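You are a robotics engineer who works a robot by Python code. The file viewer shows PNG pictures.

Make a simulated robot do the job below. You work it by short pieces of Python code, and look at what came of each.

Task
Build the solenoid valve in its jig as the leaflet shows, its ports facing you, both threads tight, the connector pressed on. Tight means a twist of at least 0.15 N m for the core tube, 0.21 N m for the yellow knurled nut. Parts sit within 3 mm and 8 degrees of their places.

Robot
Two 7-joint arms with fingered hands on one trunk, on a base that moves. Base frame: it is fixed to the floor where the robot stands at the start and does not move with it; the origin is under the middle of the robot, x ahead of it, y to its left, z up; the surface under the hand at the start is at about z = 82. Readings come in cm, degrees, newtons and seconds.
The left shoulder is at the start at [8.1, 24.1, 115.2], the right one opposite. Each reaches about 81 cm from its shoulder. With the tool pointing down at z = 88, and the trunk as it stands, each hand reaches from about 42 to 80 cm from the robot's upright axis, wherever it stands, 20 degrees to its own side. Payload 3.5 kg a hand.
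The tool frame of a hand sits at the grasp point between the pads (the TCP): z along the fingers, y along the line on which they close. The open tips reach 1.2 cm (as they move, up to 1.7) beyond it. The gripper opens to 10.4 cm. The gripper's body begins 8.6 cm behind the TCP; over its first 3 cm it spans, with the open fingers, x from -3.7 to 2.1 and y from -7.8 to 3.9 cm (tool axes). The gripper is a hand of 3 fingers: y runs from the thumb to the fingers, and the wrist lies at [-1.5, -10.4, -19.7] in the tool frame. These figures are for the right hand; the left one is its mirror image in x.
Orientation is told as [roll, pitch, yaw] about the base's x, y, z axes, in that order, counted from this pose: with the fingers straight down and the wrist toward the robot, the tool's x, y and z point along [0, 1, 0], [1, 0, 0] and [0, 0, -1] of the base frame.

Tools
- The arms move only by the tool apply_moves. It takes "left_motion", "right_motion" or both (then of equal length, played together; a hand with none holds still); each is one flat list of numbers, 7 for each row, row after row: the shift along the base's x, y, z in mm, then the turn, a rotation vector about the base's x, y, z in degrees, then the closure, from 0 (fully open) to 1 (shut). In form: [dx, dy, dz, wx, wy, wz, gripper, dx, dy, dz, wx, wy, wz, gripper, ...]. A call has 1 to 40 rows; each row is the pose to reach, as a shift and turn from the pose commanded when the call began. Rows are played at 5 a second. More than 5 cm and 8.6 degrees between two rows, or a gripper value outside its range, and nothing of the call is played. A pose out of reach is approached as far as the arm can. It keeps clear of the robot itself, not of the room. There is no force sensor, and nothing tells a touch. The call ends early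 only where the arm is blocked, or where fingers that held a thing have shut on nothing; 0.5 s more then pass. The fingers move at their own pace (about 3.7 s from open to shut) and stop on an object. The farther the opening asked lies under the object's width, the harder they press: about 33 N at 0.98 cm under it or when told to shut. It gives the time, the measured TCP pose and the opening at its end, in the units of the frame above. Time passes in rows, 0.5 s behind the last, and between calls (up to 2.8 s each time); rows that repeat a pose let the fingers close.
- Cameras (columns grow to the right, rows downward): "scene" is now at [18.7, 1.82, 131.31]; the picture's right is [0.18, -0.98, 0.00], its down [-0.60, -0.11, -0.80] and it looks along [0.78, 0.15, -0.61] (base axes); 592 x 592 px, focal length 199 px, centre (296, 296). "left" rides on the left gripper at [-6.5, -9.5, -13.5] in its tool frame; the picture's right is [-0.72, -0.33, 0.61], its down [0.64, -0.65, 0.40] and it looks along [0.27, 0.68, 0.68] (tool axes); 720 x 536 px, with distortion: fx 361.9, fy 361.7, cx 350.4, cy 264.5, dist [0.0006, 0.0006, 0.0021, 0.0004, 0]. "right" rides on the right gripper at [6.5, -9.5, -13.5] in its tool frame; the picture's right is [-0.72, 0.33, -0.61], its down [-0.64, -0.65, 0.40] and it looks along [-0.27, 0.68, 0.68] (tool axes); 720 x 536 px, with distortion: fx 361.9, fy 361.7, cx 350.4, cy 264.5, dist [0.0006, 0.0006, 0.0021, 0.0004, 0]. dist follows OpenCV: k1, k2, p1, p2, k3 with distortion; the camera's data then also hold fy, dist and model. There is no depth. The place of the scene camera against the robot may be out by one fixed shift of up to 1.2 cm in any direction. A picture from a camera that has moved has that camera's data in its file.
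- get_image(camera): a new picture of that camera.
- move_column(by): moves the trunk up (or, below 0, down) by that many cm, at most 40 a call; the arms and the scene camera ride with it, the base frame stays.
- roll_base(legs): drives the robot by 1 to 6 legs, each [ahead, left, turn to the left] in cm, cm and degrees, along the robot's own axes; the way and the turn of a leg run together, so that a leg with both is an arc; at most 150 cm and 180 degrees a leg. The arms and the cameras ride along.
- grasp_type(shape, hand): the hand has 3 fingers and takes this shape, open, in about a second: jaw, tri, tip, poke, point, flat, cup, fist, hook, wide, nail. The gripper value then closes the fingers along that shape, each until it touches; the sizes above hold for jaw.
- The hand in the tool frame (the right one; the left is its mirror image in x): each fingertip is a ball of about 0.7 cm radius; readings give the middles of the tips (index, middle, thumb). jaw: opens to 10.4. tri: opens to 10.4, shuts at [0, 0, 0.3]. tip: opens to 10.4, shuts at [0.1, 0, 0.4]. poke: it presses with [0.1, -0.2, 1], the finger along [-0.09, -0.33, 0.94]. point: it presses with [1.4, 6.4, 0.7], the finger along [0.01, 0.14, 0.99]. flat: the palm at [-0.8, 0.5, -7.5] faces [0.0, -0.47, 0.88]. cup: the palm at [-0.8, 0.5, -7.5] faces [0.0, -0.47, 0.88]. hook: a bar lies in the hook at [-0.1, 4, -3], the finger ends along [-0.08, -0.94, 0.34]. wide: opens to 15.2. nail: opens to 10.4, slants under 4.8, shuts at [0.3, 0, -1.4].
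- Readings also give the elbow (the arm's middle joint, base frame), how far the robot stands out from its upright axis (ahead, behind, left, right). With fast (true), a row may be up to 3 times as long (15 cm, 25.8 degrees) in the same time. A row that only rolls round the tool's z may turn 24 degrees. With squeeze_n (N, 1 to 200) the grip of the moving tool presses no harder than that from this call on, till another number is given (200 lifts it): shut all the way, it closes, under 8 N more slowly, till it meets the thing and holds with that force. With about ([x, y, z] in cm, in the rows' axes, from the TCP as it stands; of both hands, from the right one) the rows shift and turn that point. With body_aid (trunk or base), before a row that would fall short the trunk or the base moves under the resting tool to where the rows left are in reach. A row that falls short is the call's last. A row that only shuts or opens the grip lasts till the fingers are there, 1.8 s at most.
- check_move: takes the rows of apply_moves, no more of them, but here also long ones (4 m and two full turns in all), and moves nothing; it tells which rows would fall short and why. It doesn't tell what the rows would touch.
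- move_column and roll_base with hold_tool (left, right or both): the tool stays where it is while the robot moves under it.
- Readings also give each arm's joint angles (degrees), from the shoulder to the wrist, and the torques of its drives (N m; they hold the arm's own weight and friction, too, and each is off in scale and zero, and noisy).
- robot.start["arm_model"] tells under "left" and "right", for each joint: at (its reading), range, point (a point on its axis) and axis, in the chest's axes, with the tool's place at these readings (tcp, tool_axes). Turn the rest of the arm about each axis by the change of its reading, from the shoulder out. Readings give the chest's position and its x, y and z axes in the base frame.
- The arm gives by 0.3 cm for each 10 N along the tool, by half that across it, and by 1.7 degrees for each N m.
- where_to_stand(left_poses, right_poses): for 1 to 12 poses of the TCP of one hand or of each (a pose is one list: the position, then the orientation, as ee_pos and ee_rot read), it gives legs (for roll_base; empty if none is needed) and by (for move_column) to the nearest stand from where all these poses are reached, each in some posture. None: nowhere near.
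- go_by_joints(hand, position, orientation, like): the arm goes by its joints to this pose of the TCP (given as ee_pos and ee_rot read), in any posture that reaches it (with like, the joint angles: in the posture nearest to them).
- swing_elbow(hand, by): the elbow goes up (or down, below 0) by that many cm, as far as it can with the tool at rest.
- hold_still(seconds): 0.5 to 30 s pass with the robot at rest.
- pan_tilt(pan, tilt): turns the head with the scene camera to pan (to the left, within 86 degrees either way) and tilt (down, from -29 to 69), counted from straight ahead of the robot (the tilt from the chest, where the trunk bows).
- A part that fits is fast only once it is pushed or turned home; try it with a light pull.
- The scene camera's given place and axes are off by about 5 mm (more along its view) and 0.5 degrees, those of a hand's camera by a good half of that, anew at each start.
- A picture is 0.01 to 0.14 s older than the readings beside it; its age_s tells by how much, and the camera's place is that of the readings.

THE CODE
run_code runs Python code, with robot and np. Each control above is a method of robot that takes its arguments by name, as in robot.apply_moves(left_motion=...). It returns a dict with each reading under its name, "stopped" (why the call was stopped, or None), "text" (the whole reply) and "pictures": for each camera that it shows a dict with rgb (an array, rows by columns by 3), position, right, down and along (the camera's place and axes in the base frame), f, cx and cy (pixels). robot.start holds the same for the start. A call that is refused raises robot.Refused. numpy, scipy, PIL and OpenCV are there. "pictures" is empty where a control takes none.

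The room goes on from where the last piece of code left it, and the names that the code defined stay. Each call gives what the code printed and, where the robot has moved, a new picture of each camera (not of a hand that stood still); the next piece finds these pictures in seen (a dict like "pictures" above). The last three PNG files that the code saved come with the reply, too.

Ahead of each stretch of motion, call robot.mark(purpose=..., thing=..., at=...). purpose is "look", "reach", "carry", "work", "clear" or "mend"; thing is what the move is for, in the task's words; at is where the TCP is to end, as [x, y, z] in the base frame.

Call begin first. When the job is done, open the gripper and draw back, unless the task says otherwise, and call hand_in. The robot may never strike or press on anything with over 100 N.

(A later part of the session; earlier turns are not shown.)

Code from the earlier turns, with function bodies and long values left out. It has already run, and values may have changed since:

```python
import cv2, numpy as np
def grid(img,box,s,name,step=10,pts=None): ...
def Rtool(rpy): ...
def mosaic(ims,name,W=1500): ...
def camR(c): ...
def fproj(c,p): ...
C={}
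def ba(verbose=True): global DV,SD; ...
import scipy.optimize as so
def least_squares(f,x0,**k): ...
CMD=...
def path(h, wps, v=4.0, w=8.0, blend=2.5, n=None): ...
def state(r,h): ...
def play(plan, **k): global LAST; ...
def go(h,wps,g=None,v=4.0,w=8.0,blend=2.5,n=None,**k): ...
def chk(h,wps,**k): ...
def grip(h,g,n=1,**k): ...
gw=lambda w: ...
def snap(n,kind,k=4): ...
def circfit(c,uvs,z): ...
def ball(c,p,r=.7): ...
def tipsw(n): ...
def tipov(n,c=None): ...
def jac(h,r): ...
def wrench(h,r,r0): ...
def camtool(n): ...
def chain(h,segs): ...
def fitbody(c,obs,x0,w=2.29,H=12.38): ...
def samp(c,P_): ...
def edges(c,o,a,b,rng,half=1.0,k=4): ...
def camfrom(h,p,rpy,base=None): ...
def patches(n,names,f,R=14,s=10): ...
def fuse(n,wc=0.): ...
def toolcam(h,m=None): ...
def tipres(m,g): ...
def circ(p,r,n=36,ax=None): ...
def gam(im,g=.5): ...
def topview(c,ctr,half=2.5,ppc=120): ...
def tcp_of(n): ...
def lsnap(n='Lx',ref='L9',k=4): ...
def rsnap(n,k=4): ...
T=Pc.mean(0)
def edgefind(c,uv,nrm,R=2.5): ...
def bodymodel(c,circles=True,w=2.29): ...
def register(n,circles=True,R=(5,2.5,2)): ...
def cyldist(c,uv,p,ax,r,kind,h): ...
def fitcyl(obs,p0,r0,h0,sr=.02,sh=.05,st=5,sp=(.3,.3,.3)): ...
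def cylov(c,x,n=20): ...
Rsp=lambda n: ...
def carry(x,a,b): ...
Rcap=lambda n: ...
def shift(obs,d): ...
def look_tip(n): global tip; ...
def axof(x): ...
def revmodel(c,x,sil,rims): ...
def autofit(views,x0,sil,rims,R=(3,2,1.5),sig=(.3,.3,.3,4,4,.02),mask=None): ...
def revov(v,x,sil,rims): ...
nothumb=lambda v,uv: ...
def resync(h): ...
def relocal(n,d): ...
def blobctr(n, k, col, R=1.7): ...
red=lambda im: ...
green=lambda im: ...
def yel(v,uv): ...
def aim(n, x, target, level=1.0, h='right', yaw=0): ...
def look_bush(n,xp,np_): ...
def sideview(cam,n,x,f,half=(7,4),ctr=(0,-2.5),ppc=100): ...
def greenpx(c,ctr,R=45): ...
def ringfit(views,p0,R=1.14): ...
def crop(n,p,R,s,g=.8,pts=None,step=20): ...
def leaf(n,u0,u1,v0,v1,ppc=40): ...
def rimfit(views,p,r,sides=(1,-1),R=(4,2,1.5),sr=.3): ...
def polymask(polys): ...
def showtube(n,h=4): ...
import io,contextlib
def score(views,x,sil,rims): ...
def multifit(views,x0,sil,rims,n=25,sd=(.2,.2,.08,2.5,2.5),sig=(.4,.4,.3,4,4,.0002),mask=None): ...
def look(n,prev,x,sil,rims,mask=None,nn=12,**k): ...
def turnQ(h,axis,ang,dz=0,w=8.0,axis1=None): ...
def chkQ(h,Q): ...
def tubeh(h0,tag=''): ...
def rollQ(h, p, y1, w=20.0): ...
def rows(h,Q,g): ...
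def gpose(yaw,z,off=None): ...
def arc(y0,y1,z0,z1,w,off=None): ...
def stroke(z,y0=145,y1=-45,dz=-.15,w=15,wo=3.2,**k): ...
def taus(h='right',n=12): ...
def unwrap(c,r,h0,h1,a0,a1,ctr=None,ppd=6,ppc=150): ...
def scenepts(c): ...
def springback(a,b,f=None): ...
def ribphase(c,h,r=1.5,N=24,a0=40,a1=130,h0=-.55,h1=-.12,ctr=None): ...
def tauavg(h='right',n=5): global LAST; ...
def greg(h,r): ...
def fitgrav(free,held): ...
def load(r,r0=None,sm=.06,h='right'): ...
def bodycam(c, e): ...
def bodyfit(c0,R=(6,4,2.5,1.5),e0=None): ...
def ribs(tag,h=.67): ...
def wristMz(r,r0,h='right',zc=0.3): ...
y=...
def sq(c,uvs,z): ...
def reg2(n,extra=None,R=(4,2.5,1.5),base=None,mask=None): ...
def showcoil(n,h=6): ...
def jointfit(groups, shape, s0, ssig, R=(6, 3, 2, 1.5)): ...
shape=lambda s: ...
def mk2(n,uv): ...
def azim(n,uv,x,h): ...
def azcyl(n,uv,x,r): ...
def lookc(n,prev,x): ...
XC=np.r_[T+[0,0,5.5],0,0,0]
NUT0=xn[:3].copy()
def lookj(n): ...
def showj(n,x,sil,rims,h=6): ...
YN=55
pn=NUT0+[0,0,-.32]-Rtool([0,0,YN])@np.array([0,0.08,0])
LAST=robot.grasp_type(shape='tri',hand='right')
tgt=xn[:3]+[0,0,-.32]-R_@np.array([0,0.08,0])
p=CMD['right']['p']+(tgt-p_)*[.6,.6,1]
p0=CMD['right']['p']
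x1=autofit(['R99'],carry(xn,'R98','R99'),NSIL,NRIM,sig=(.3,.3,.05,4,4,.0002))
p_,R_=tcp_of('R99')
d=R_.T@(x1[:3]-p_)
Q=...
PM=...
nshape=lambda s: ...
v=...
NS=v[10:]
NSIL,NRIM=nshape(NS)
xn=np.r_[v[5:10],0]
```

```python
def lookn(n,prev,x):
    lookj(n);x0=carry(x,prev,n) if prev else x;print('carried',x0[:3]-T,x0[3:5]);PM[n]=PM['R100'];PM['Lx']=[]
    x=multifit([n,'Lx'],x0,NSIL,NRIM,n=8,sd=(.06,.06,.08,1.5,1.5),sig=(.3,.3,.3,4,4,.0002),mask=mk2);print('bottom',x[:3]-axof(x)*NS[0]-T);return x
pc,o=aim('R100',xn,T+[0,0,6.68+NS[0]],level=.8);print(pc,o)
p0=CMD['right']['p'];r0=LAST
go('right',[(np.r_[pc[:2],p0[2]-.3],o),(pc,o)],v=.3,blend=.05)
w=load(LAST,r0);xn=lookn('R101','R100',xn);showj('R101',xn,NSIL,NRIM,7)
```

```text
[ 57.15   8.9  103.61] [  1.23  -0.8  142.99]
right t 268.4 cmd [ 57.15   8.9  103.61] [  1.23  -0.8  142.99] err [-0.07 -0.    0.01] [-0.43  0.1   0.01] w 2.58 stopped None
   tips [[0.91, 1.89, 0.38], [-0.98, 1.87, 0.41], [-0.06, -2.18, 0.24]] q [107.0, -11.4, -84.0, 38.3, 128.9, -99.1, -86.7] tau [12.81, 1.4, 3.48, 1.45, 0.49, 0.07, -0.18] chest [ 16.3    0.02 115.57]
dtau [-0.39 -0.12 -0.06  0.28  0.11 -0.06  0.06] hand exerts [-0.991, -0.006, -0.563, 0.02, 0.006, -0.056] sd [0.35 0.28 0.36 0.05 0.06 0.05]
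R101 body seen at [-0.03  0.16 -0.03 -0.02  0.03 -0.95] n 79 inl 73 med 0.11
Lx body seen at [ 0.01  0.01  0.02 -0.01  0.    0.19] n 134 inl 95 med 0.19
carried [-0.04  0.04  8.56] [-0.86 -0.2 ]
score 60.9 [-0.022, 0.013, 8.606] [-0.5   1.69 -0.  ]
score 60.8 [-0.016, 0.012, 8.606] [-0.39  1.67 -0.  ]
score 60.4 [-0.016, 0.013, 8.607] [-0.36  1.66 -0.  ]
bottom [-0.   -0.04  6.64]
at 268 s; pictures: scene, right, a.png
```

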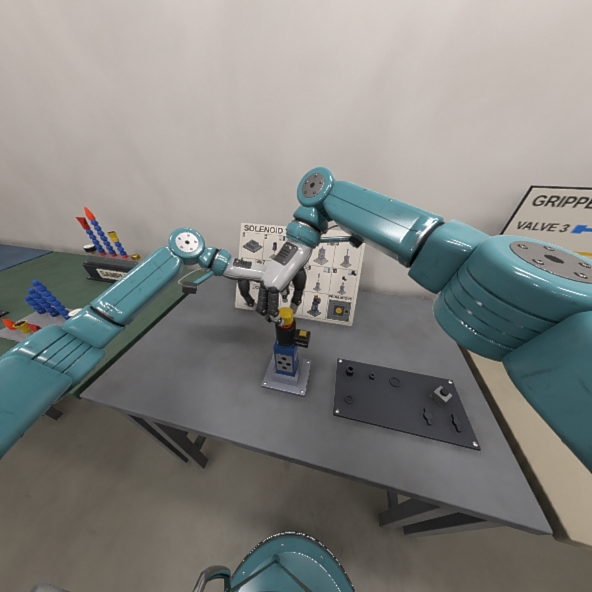

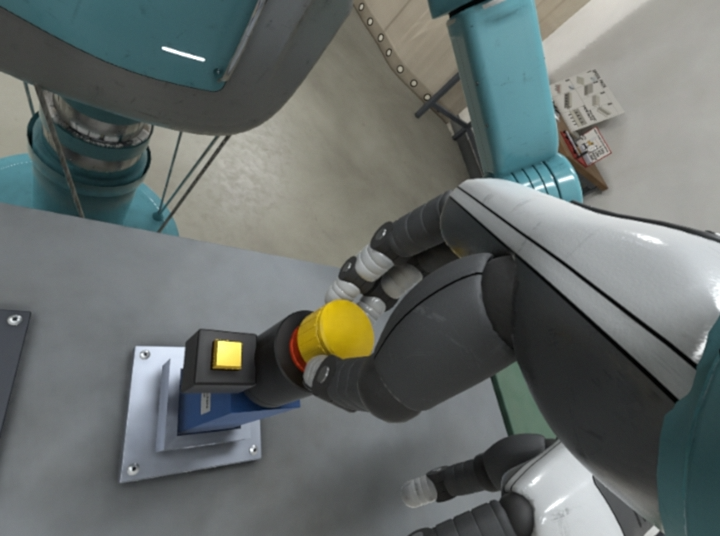

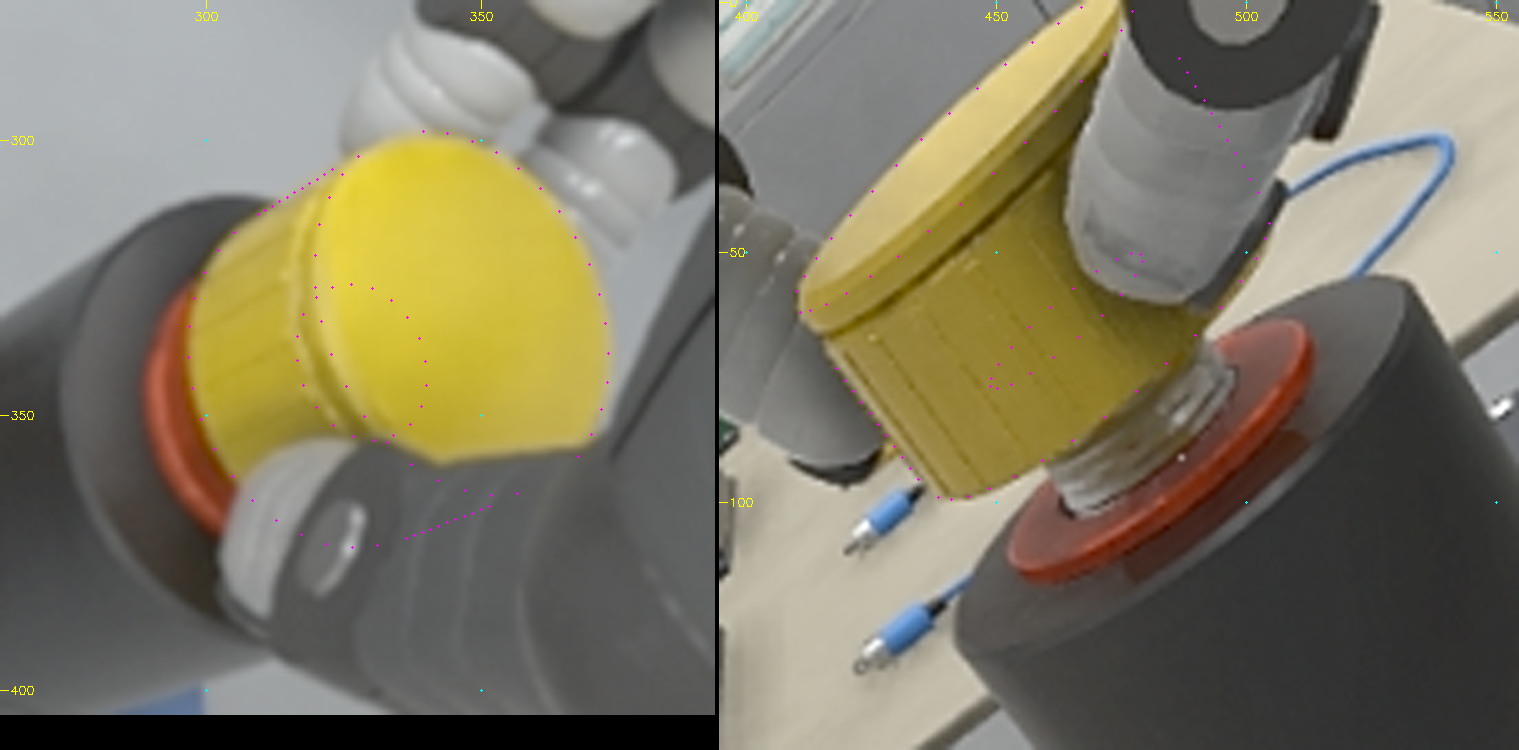

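```python
go('right',[(CMD['right']['p']+[0.01,0,-.52],None)],n=3)
w=load(LAST,r0);xn=lookn('R102','R101',xn);showj('R102',xn,NSIL,NRIM,7)
```

```text
right t 269.2 cmd [ 57.16   8.9  103.09] [  1.23  -0.8  142.99] err [-0.04  0.07  0.01] [-0.43  0.1   0.01] w 2.31 stopped None
   tips [[0.87, 1.8, 0.43], [-0.95, 1.8, 0.38], [0.13, -2.09, 0.27]] q [106.6, -11.2, -84.0, 38.8, 128.6, -98.7, -86.7] tau [11.66, 1.27, 3.45, 1.85, 0.23, 0.2, -0.2] chest [ 16.29   0.02 115.57]
dtau [-1.54 -0.25 -0.09  0.68 -0.15  0.07  0.04] hand exerts [-1.007, 0.524, -2.926, 0.01, -0.024, -0.064] sd [0.35 0.28 0.36 0.05 0.06 0.05]
R102 body seen at [ 0.02  0.15 -0.07 -0.01  0.04 -0.88] n 77 inl 72 med 0.09
Lx body seen at [ 0.01  0.01  0.01 -0.    0.01  0.08] n 135 inl 96 med 0.17
carried [-0.05  0.04  8.14] [-0.59  1.67]
score 65.4 [0.01, -0.06, 8.191] [ 0.29  1.62 -0.  ]
score 65.3 [0.008, -0.058, 8.191] [ 0.4  1.6 -0. ]
score 65.1 [0.011, -0.06, 8.192] [ 0.37  1.62 -0.  ]
bottom [-0.   -0.12  6.22]
at 269 s; pictures: scene, right, a.png
```

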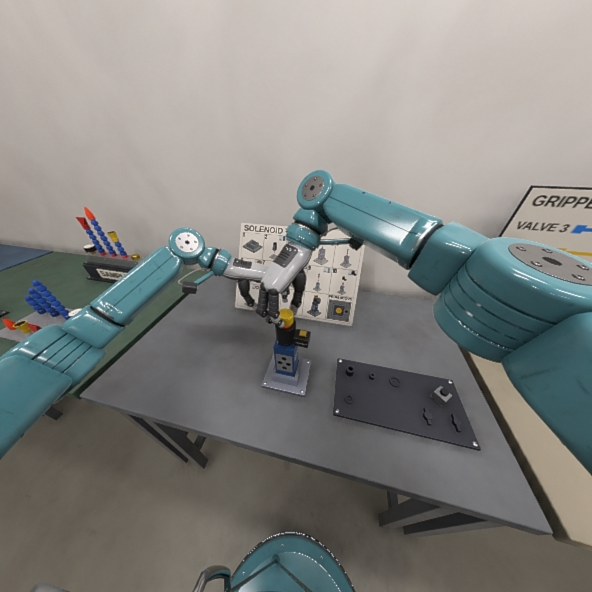

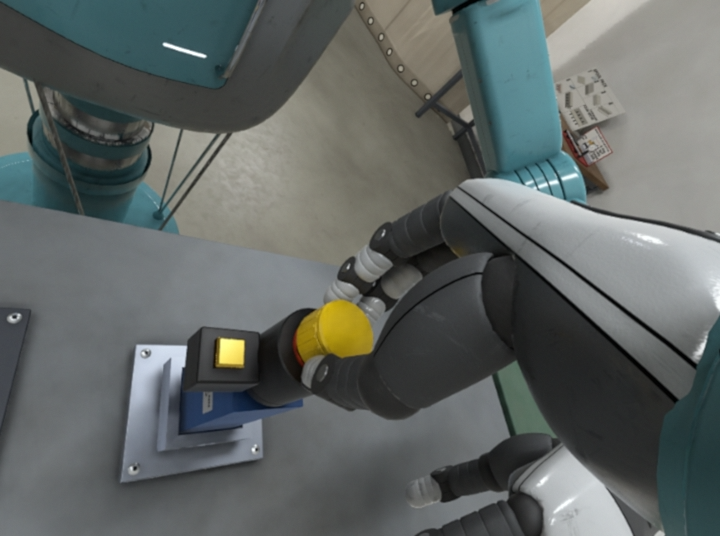

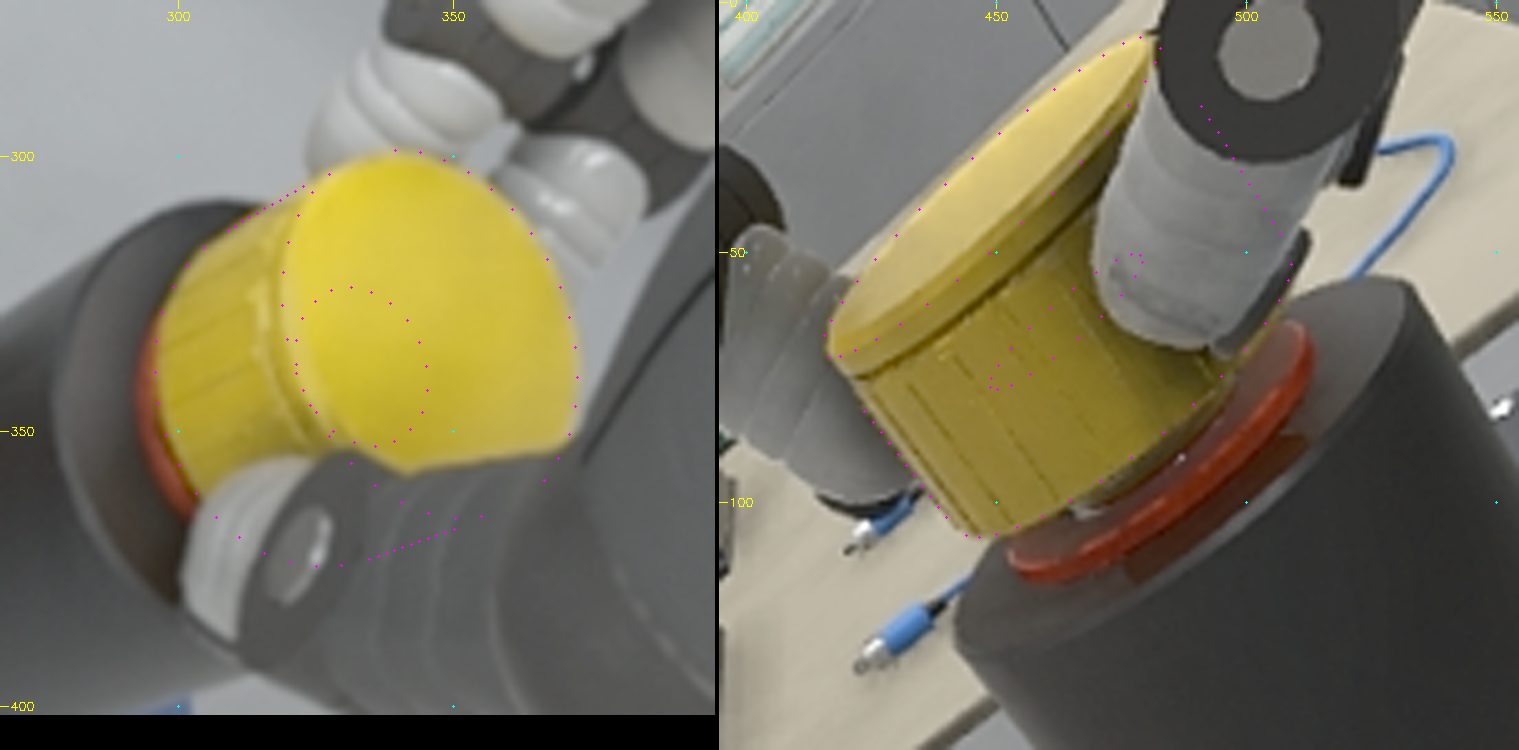

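```python
NH=[]
def nuth(h0,tag=''):
    lsnap(ref='LA')
    with contextlib.redirect_stdout(io.StringIO()):
        e=reg3('Lx')
        x=multifit(['Lx'],np.r_[T+[0,0,h0],0,0,0],[],[(0,NS[2],(-1,)),(-NS[0],NS[3],(1,))],n=6,sd=(0,0,.08,0,0),sig=(.03,.0003,.3,.003,.003,.0002))
    NH.append((tag,x[2]-T[2],C['Lx']));print(tag,'nut top %.3f bottom %.3f'%(x[2]-T[2],x[2]-T[2]-NS[0]),'dx %.2f'%(x[0]-T[0]),'body',e);return x[2]-T[2]
def reg3(n,R=(6,4,2.5,1.5)):
    # like reg2, but the body may lean in the jig
    c0=C[n];e=np.zeros(6);Pp,Tg=bodymodel(c0,False);k=Pp[:,2]>T[2]-7;Pp,Tg=Pp[k],Tg[k];isb=np.ones(len(Pp),bool)
    a,b=revmodel(c0,XC,[(-3.8,-.4,2.17)],[(0,2.166,(1,))]);Pp=np.vstack([Pp,a]);Tg=np.vstack([Tg,b]);isb=np.r_[isb,np.zeros(len(a),bool)]
    for R_ in R:
        c=bodycam(c0,e);uv=fproj(c,Pp);t=fproj(c,Pp+.01*Tg)-uv;t/=np.linalg.norm(t,axis=1)[:,None];nr=t[:,::-1]*[1,-1]
        s,g,A,B_=edgefind(c,uv,nr,R_);blue=lambda A:(A[:,2]>A[:,0]*1.3)&(A[:,2]>A[:,1]*1.12)
        ok=(g>3)&(blue(A)|blue(B_)|~isb);tgt=uv+nr*s[:,None]
        f=lambda e:np.r_[((fproj(bodycam(c0,e),Pp[ok])-tgt[ok])*nr[ok]).sum(1)/.5,np.r_[e[0]-.22*e[4],e[1]+.22*e[3],e[2:]]/[.05,.05,.04,.5,.5,1]]
        o=so.least_squares(lambda e:(lambda r:np.r_[np.sign(r[:-6])*max(1,R_-1.5)*np.sqrt(np.log1p((r[:-6]/max(1,R_-1.5))**2)),r[-6:]])(f(e)),e);e=o.x
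    C[n]=bodycam(c0,e);return e
hn=nuth(8.19,'0')
p_,R_=tcp_of('R102');print('vision-cmd',p_-CMD['right']['p'],'nut in tool',R_.T@(T+[0,0,7.3]-p_))
Q=turnQ('right',T-(p_-CMD['right']['p']),-188,-0.13,w=8.3,axis1=T+[0.02,0.02,0])
robot.mark(purpose='work',thing='yellow knurled nut',at=Q[-1,:3].tolist())
if chkQ('right',Q):
    play({'right':(Q,None)});load(LAST);hn=nuth(hn-.07,'188')
    rsnap('R103');showj('R103',np.r_[T+[0,0,hn],0,0,0],NSIL,NRIM,7)
```

```text
0 nut top 8.219 bottom 6.251 dx -0.04 body [ 0.01  0.02  0.02 -0.11  0.08 -0.13]
vision-cmd [-0.04 -0.07  0.05] nut in tool [-0.    0.01  0.35]
every row is in reach
right t 274.6 cmd [ 57.11   8.86 102.96] [  1.23  -0.8  -45.01] err [-0.04 -0.1   0.1 ] [ 0.07 -0.1  -0.19] w 2.52 stopped None
   tips [[0.87, 1.8, 0.43], [-0.77, 1.8, 0.36], [0.11, -2.17, 0.33]] q [119.6, -16.9, -96.6, 73.4, 82.7, -108.8, 130.3] tau [9.73, 2.66, 3.78, -0.19, -0.38, -0.1, -0.08] chest [ 16.18  -0.08 115.76]
dtau [-1.11 -0.69 -0.25 -0.15  0.16  0.09  0.12] hand exerts [0.009, 0.662, -2.106, -0.056, -0.024, -0.196] sd [0.3  0.34 0.39 0.06 0.05 0.05]
188 nut top 8.090 bottom 6.121 dx -0.01 body [ 0.02  0.03  0.   -0.03  0.11 -0.28]
at 275 s; pictures: scene, right, a.png
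```

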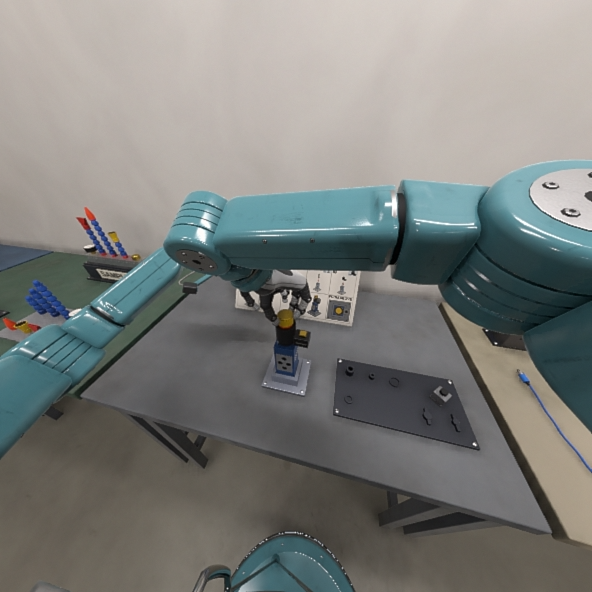

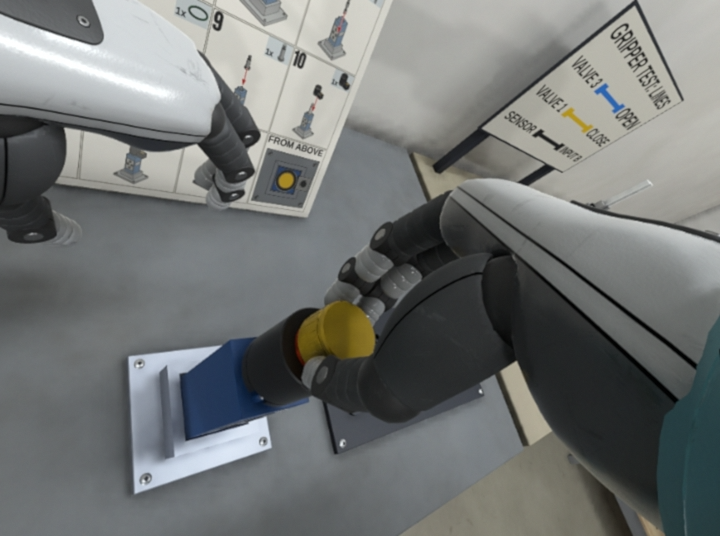

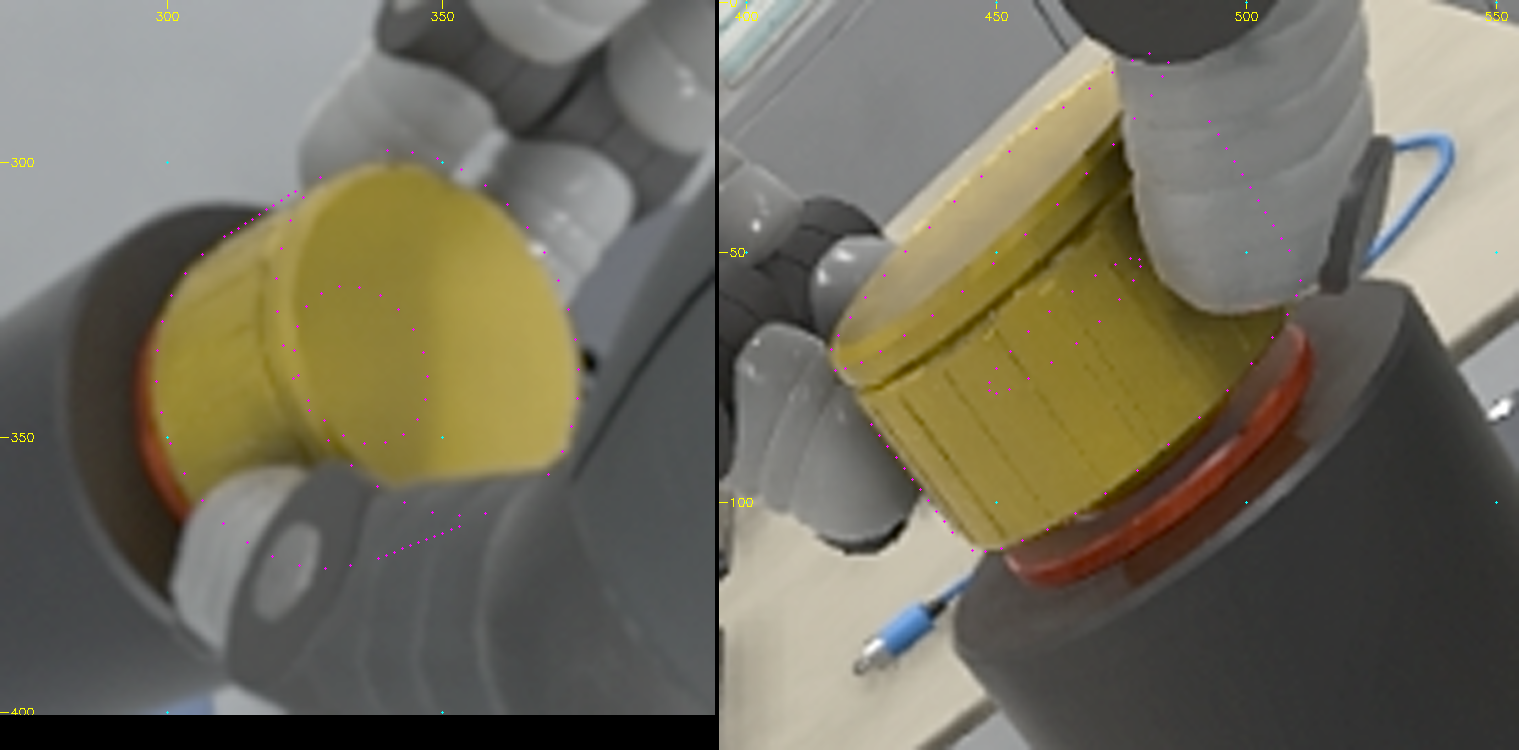

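```python
AXC=T+[0.04,0.04,0];GOFF=np.array([0,0.03,0])
z=T[2]+hn-.5
Q=np.vstack([np.r_[CMD['right']['p'],CMD['right']['rpy']],rollQ('right',gpose(143,z)[:3],143,22)]);F=arc(143,-45,z,z-.18,15)
play({'right':(np.vstack([Q,gpose(143,z),F]),np.r_[np.full(len(Q),gw(4.5)),np.ones(len(F)+1)])},squeeze_n=14)
tot=376;load(LAST);h1=nuth(hn-.1,str(tot));adv=hn-h1;hn=h1
while hn-NS[0]-5.73>adv+.03 and adv>.04 and tot<1300:
    stroke(T[2]+hn-.5,143,-45,dz=-.18,wo=4.5);tot+=188;load(LAST);h1=nuth(hn-adv,str(tot));adv=hn-h1;hn=h1
mosaic([grid(gam(c_['rgb'],.7),(405,5,545,135),4,None,50) for t_,h_,c_ in NH],'b.png',W=1700)
```

```text
right t 283.2 cmd [ 57.12   8.9  102.89] [  0.   0. -45.] err [ 0.01 -0.06  0.1 ] [ 0.3 -0.2  0.2] w 2.47 stopped None
   tips [[0.87, 1.8, 0.43], [-0.89, 1.75, 0.45], [-0.14, -2.05, 0.3]] q [120.0, -17.2, -97.3, 72.4, 84.1, -108.1, 128.9] tau [11.36, 3.4, 4.21, -0.86, -0.95, 0.35, 0.05] chest [ 16.19  -0.09 115.75]
dtau [ 0.48 -0.01  0.24 -0.77 -0.41  0.53  0.25] hand exerts [2.232, 2.655, 0.303, -0.001, 0.028, -0.187] sd [0.3  0.33 0.39 0.06 0.05 0.05]
376 nut top 8.004 bottom 6.036 dx -0.02 body [ 0.02  0.07  0.02 -0.17  0.12 -0.3 ]
right t 291.6 cmd [ 57.12   8.9  102.81] [  0.   0. -45.] err [-0.05 -0.05  0.08] [ 0.1 -0.5 -0.1] w 2.46 stopped None
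   tips [[0.91, 1.85, 0.3], [-0.89, 1.8, 0.36], [-0.1, -2.04, 0.28]] q [120.6, -17.6, -98.0, 72.1, 84.9, -107.9, 129.0] tau [10.42, 2.55, 4.12, -0.54, -0.68, 0.24, -0.04] chest [ 16.11  -0.04 115.67]
dtau [-0.43 -0.96  0.2  -0.39 -0.14  0.43  0.16] hand exerts [0.906, 2.368, -0.88, -0.065, -0.029, -0.149] sd [0.3  0.33 0.39 0.06 0.05 0.05]
564 nut top 7.927 bottom 5.958 dx -0.01 body [ 0.01  0.04  0.01 -0.02  0.08 -0.37]
right t 300.1 cmd [ 57.12   8.9  102.73] [  0.   0. -45.] err [-0.04 -0.05  0.16] [ 0.2 -0.4 -0.1] w 2.41 stopped None
   tips [[0.87, 1.76, 0.4], [-0.85, 1.85, 0.43], [-0.1, -2.04, 0.28]] q [121.4, -17.4, -98.2, 72.3, 85.6, -107.5, 129.1] tau [10.34, 3.48, 4.66, -0.73, -0.63, 0.46, -0.02] chest [ 16.1   -0.04 115.42]
dtau [-0.51 -0.11  0.76 -0.53 -0.09  0.64  0.18] hand exerts [1.239, 2.924, -0.432, 0.043, 0.088, -0.166] sd [0.3  0.33 0.39 0.06 0.05 0.05]
752 nut top 7.857 bottom 5.889 dx -0.03 body [ 0.04  0.05 -0.02 -0.15  0.14 -0.34]
right t 308.4 cmd [ 57.12   8.9  102.66] [  0.   0. -45.] err [-0.04  0.05  0.2 ] [0.1 0.2 0.2] w 2.34 stopped None
   tips [[0.87, 1.76, 0.4], [-0.85, 1.85, 0.43], [-0.12, -2.09, 0.26]] q [119.5, -17.1, -96.5, 72.3, 83.5, -108.8, 128.8] tau [9.9, 2.67, 3.49, -0.73, -0.36, -0.06, -0.22] chest [ 16.11  -0.01 115.46]
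dtau [-0.99 -0.66 -0.52 -0.7   0.18  0.12 -0.02] hand exerts [0.599, 0.355, -2.341, -0.056, 0.073, -0.082] sd [0.29 0.33 0.39 0.06 0.05 0.05]
940 nut top 7.797 bottom 5.829 dx 0.00 body [ 0.02  0.01 -0.01 -0.07  0.09 -0.24]
right t 316.9 cmd [ 57.12   8.9  102.6 ] [  0.   0. -45.] err [-0.05  0.08  0.22] [-0.3 -0.2  0.1] w 2.53 stopped None
   tips [[0.87, 1.76, 0.4], [-0.93, 1.9, 0.28], [-0.14, -2.15, 0.22]] q [120.2, -17.5, -98.2, 72.0, 84.9, -107.5, 128.8] tau [9.42, 3.39, 3.56, -0.32, -0.2, -0.38, -0.09] chest [ 16.01   0.02 115.68]
dtau [-1.47 -0.07 -0.37 -0.18  0.34 -0.2   0.11] hand exerts [-0.454, -0.766, -2.339, -0.019, 0.03, -0.241] sd [0.3  0.33 0.39 0.06 0.05 0.05]
1128 nut top 7.712 bottom 5.744 dx -0.01 body [ 0.02  0.01  0.01 -0.04  0.07 -0.28]
at 317 s; pictures: scene, right, b.png
```

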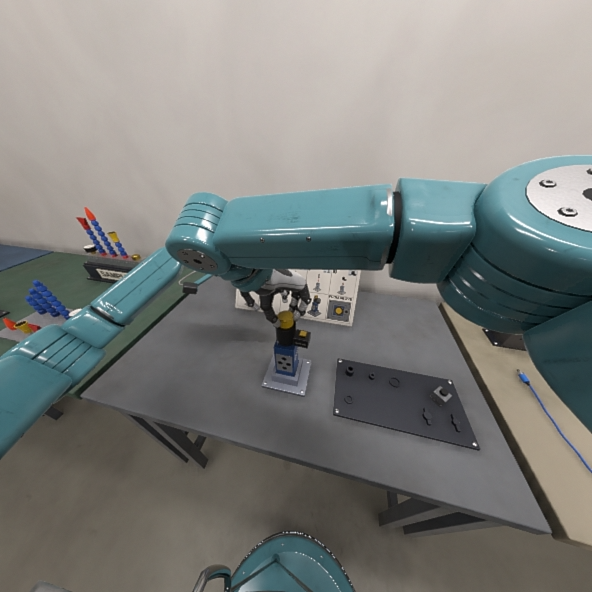

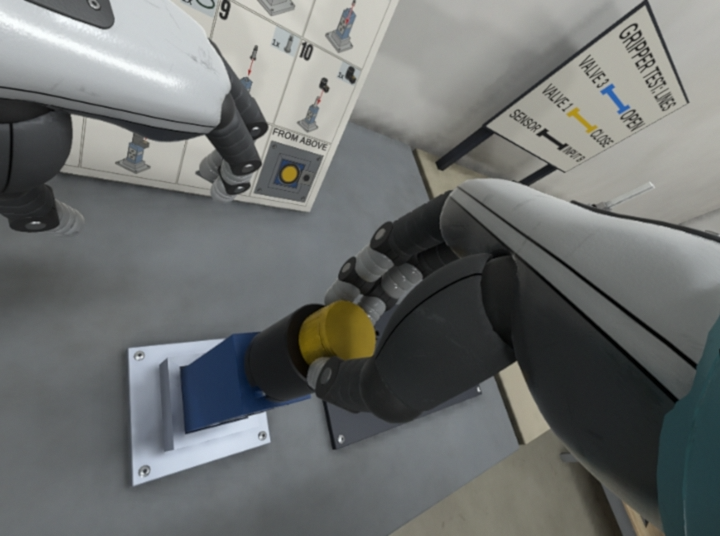

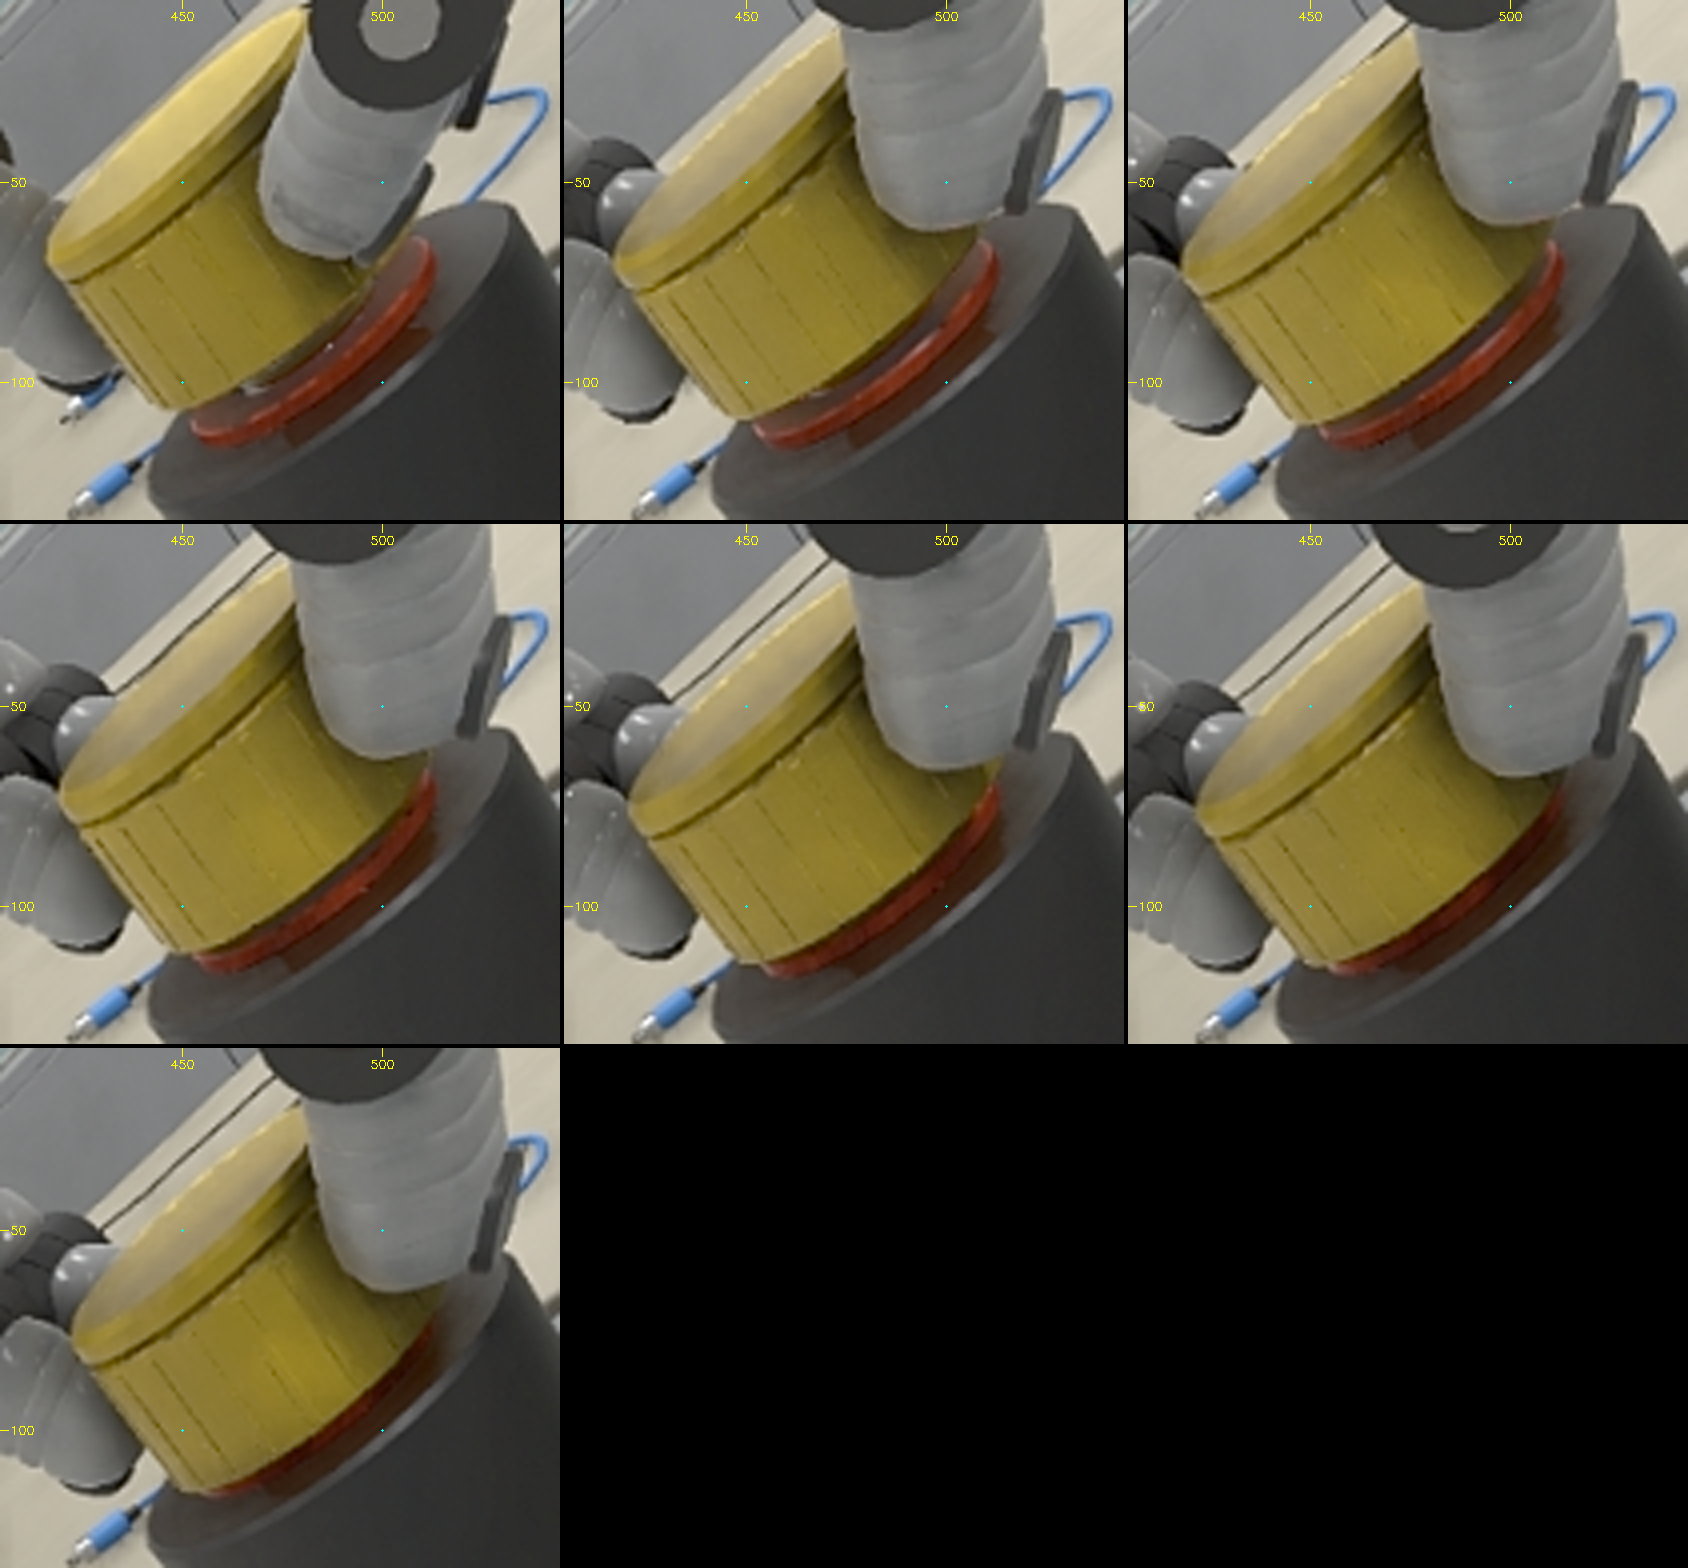

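```python
def nutribs(c,h):
    return np.round(ribphase(c,h,r=1.62,N=24,a0=22,a1=75,h0=-1.8,h1=-.6),2)
z=T[2]+hn-.45
play({'right':(np.vstack([np.r_[CMD['right']['p'],CMD['right']['rpy']],arc(-45,140,102.6,z,22)]),gw(4.5))});rfree=LAST;load(LAST)
hn=nuth(hn,'free');print(nutribs(C['Lx'],hn))
play({'right':(np.vstack([gpose(140,z),arc(140,102.5,z,z-.1,10)]),1.0)},squeeze_n=20);load(LAST)
hn=nuth(hn,'+37');print(nutribs(C['Lx'],hn))
mosaic([unwrap(c_,1.62,5.8,7.4,10,170,ppd=8,ppc=80) for t_,h_,c_ in NH[-4:]],'b.png',W=1300)
```

```text
right t 320.8 cmd [ 57.17   8.86 102.75] [  0.   0. 140.] err [-0.13  0.05  0.12] [-0.1 -0.5  0.1] w 4.46 stopped None
   tips [[0.86, 2.91, 0.42], [-0.91, 2.87, 0.38], [-0.17, -3.12, 0.27]] q [104.1, -7.9, -80.0, 45.5, 123.9, -95.6, -81.5] tau [13.47, 0.76, 4.2, 1.63, 0.55, 0.09, -0.09] chest [ 16.1   -0.01 115.54]
dtau [ 0.66 -0.31  0.15 -0.06  0.08 -0.07  0.11] hand exerts [-0.422, -0.168, 1.146, -0.062, -0.034, -0.069] sd [0.35 0.28 0.35 0.05 0.06 0.05]
free nut top 7.704 bottom 5.736 dx -0.01 body [ 0.01  0.03  0.03 -0.12  0.04 -0.12]
[14.17  1.19]
right t 323.6 cmd [ 57.15   8.85 102.65] [  0.    0.  102.5] err [-0.27 -0.03  0.03] [-0.1 -0.1  0.6] w 2.19 stopped None
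   tips [[0.87, 1.59, 0.29], [-0.92, 1.8, 0.35], [-0.35, -1.99, 0.21]] q [107.5, 8.5, -87.1, 76.7, 118.4, -65.3, -38.5] tau [12.57, 1.86, 4.95, 0.31, -0.34, 0.9, -0.13] chest [ 16.12  -0.09 115.63]
dtau [-0.04  0.7  -0.53 -0.65 -0.58  0.35  0.07] hand exerts [2.31, 0.716, -1.361, -0.015, -0.045, -0.222] sd [0.3  0.31 0.33 0.05 0.05 0.05]
+37 nut top 7.688 bottom 5.719 dx -0.03 body [ 0.06  0.05  0.02 -0.23  0.16 -0.65]
[14.36  3.23]
at 324 s; pictures: scene, right, b.png
```

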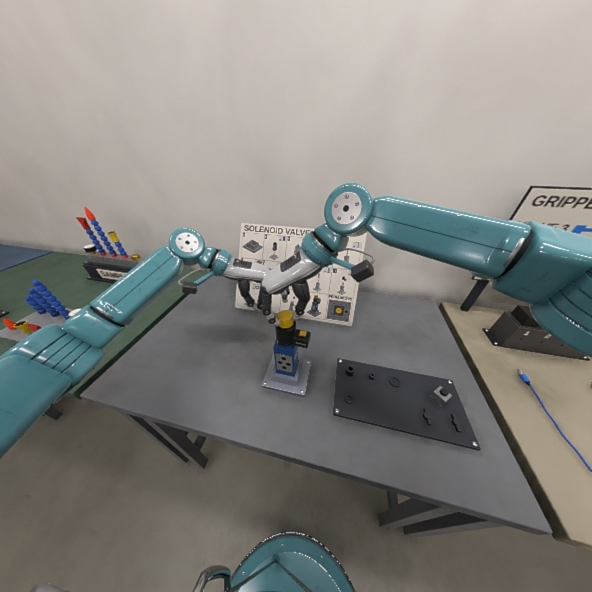

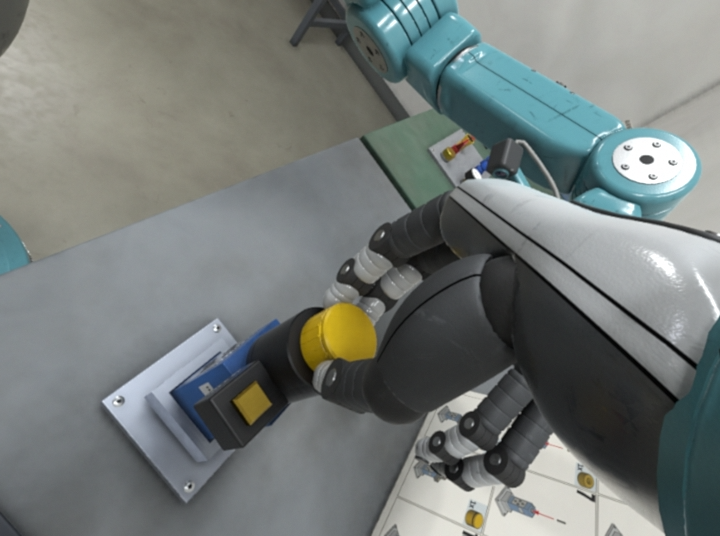

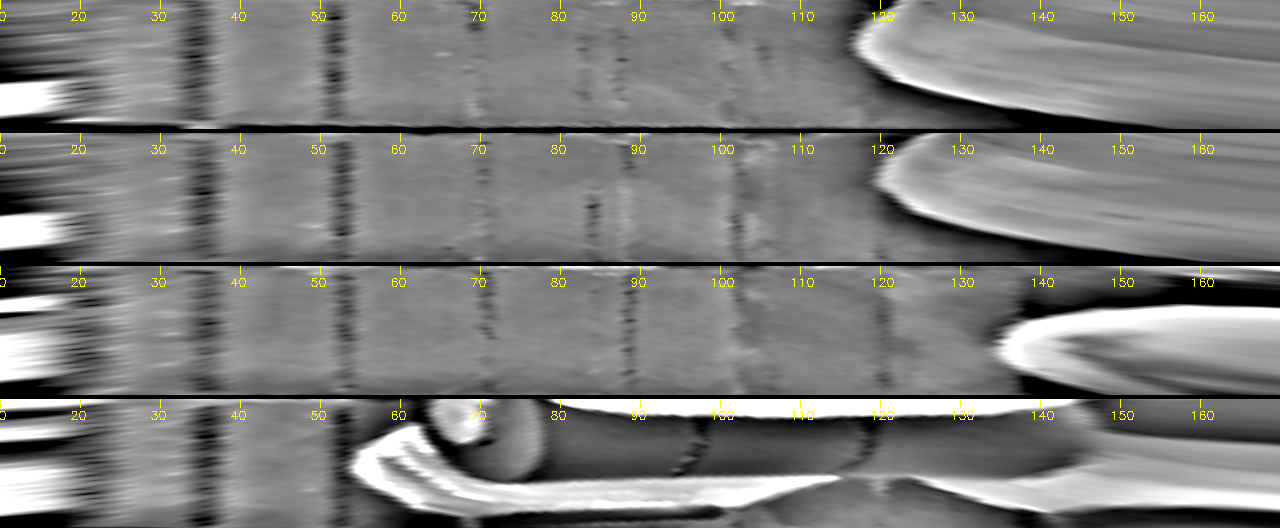

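```python
UW=[]
def nutlook(tag):
    global hn
    rsnap('Rn')
    with contextlib.redirect_stdout(io.StringIO()): x=multifit(['Rn'],np.r_[T+[0,0,7.69],0,0,0],NSIL,NRIM,n=6,sd=(.1,.1,0,0,0),sig=(.3,.3,.03,.003,.003,.0002),mask=lambda n,uv:mk2('R100',uv))
    hn=nuth(7.69,tag)
    UW.append(np.hstack([unwrap(C['Lx'],1.62,5.8,7.4,10,170,ppd=5,ppc=70),unwrap(C['Rn'],1.62,-1.9,-.3,130,270,ctr=x[:3],ppd=5,ppc=70)[:len(np.arange(7.4,5.8,-1/70))]]))
nutlook('102.5');y=102.5
for i in range(2):
    play({'right':(np.array([gpose(y-6,102.63),gpose(y-12,102.62)]),None)});y-=12;w=load(LAST);nutlook(str(y))
    if w[5]<-.5 or LAST['right_fingertips'][2][0]<-.75: break
mosaic(UW,'b.png',W=1520)
```

```text
102.5 nut top 7.687 bottom 5.719 dx -0.03 body [ 0.06  0.04  0.02 -0.21  0.16 -0.69]
Traceback (most recent call last):
  File "code165", line 8, in <module>
    nutlook('102.5');y=102.5
    ~~~~~~~^^^^^^^^^
  File "code165", line 7, in nutlook
    UW.append(np.hstack([unwrap(C['Lx'],1.62,5.8,7.4,10,170,ppd=5,ppc=70),unwrap(C['Rn'],1.62,-1.9,-.3,130,270,ctr=x[:3],ppd=5,ppc=70)[:len(np.arange(7.4,5.8,-1/70))]]))
              ~~~~~~~~~^^^^^^^^^^^^^^^^^^^^^^^^^^^^^^^^^^^^^^^^^^^^^^^^^^^^^^^^^^^^^^^^^^^^^^^^^^^^^^^^^^^^^^^^^^^^^^^^^^^^^^^^^^^^^^^^^^^^^^^^^^^^^^^^^^^^^^^^^^^^^^^^^
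ValueError: all the input array dimensions except for the concatenation axis must match exactly, but along dimension 0, the array at index 0 has size 113 and the array at index 1 has size 112
at 324 s; pictures: none, as the robot has not moved
```

```python
def nutlook(tag):
    global hn
    rsnap('Rn')
    with contextlib.redirect_stdout(io.StringIO()): x=multifit(['Rn'],np.r_[T+[0,0,7.69],0,0,0],NSIL,NRIM,n=6,sd=(.1,.1,0,0,0),sig=(.3,.3,.03,.003,.003,.0002),mask=lambda n,uv:mk2('R100',uv))
    hn=nuth(7.69,tag)
    UW.append(np.hstack([unwrap(C['Lx'],1.62,5.8,7.4,10,170,ppd=5,ppc=70)[:110],unwrap(C['Rn'],1.62,-1.9,-.3,130,270,ctr=x[:3],ppd=5,ppc=70)[:110]]))
nutlook('102.5');y=102.5
for i in range(2):
    play({'right':(np.array([gpose(y-6,102.63),gpose(y-12,102.62)]),None)});y-=12;w=load(LAST);nutlook(str(y))
    if w[5]<-.5 or LAST['right_fingertips'][2][0]<-.75: break
mosaic(UW,'b.png',W=1520)
```

```text
102.5 nut top 7.691 bottom 5.723 dx -0.03 body [ 0.06  0.05  0.02 -0.22  0.15 -0.63]
right t 324.6 cmd [ 57.14   8.85 102.62] [ 0.   0.  90.5] err [-0.22 -0.02  0.17] [ 0.  -0.2  0.7] w 2.19 stopped None
   tips [[0.87, 1.59, 0.29], [-0.92, 1.8, 0.35], [-0.32, -1.94, 0.17]] q [109.9, 11.5, -90.1, 83.9, 112.8, -57.9, -22.1] tau [12.14, 2.88, 4.38, -0.36, -0.38, 0.48, 0.01] chest [ 16.14  -0.07 115.63]
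dtau [-0.29  1.62 -1.25 -1.05 -0.49 -0.17  0.21] hand exerts [1.877, -1.567, -1.671, 0.031, 0.022, -0.384] sd [0.3  0.33 0.33 0.05 0.05 0.05]
90.5 nut top 7.686 bottom 5.718 dx 0.01 body [ 0.07  0.01  0.01 -0.19  0.17 -1.23]
right t 325.3 cmd [ 57.14   8.85 102.62] [ 0.   0.  78.5] err [-0.25  0.01  0.17] [ 0.2 -0.3  0.9] w 2.19 stopped None
   tips [[0.87, 1.59, 0.29], [-0.92, 1.8, 0.35], [-0.33, -2.03, 0.22]] q [114.7, 13.0, -95.6, 90.0, 107.3, -50.7, -4.4] tau [12.53, 3.78, 4.52, -1.75, -0.87, 0.68, 0.13] chest [ 16.1   -0.07 115.64]
dtau [ 0.31  2.27 -1.1  -2.02 -0.86 -0.03  0.33] hand exerts [4.189, -1.042, -1.001, 0.002, -0.021, -0.628] sd [0.3  0.34 0.34 0.05 0.05 0.06]
78.5 nut top 7.681 bottom 5.713 dx -0.03 body [ 0.1   0.02  0.01 -0.22  0.14 -0.89]
at 325 s; pictures: scene, right, b.png
```

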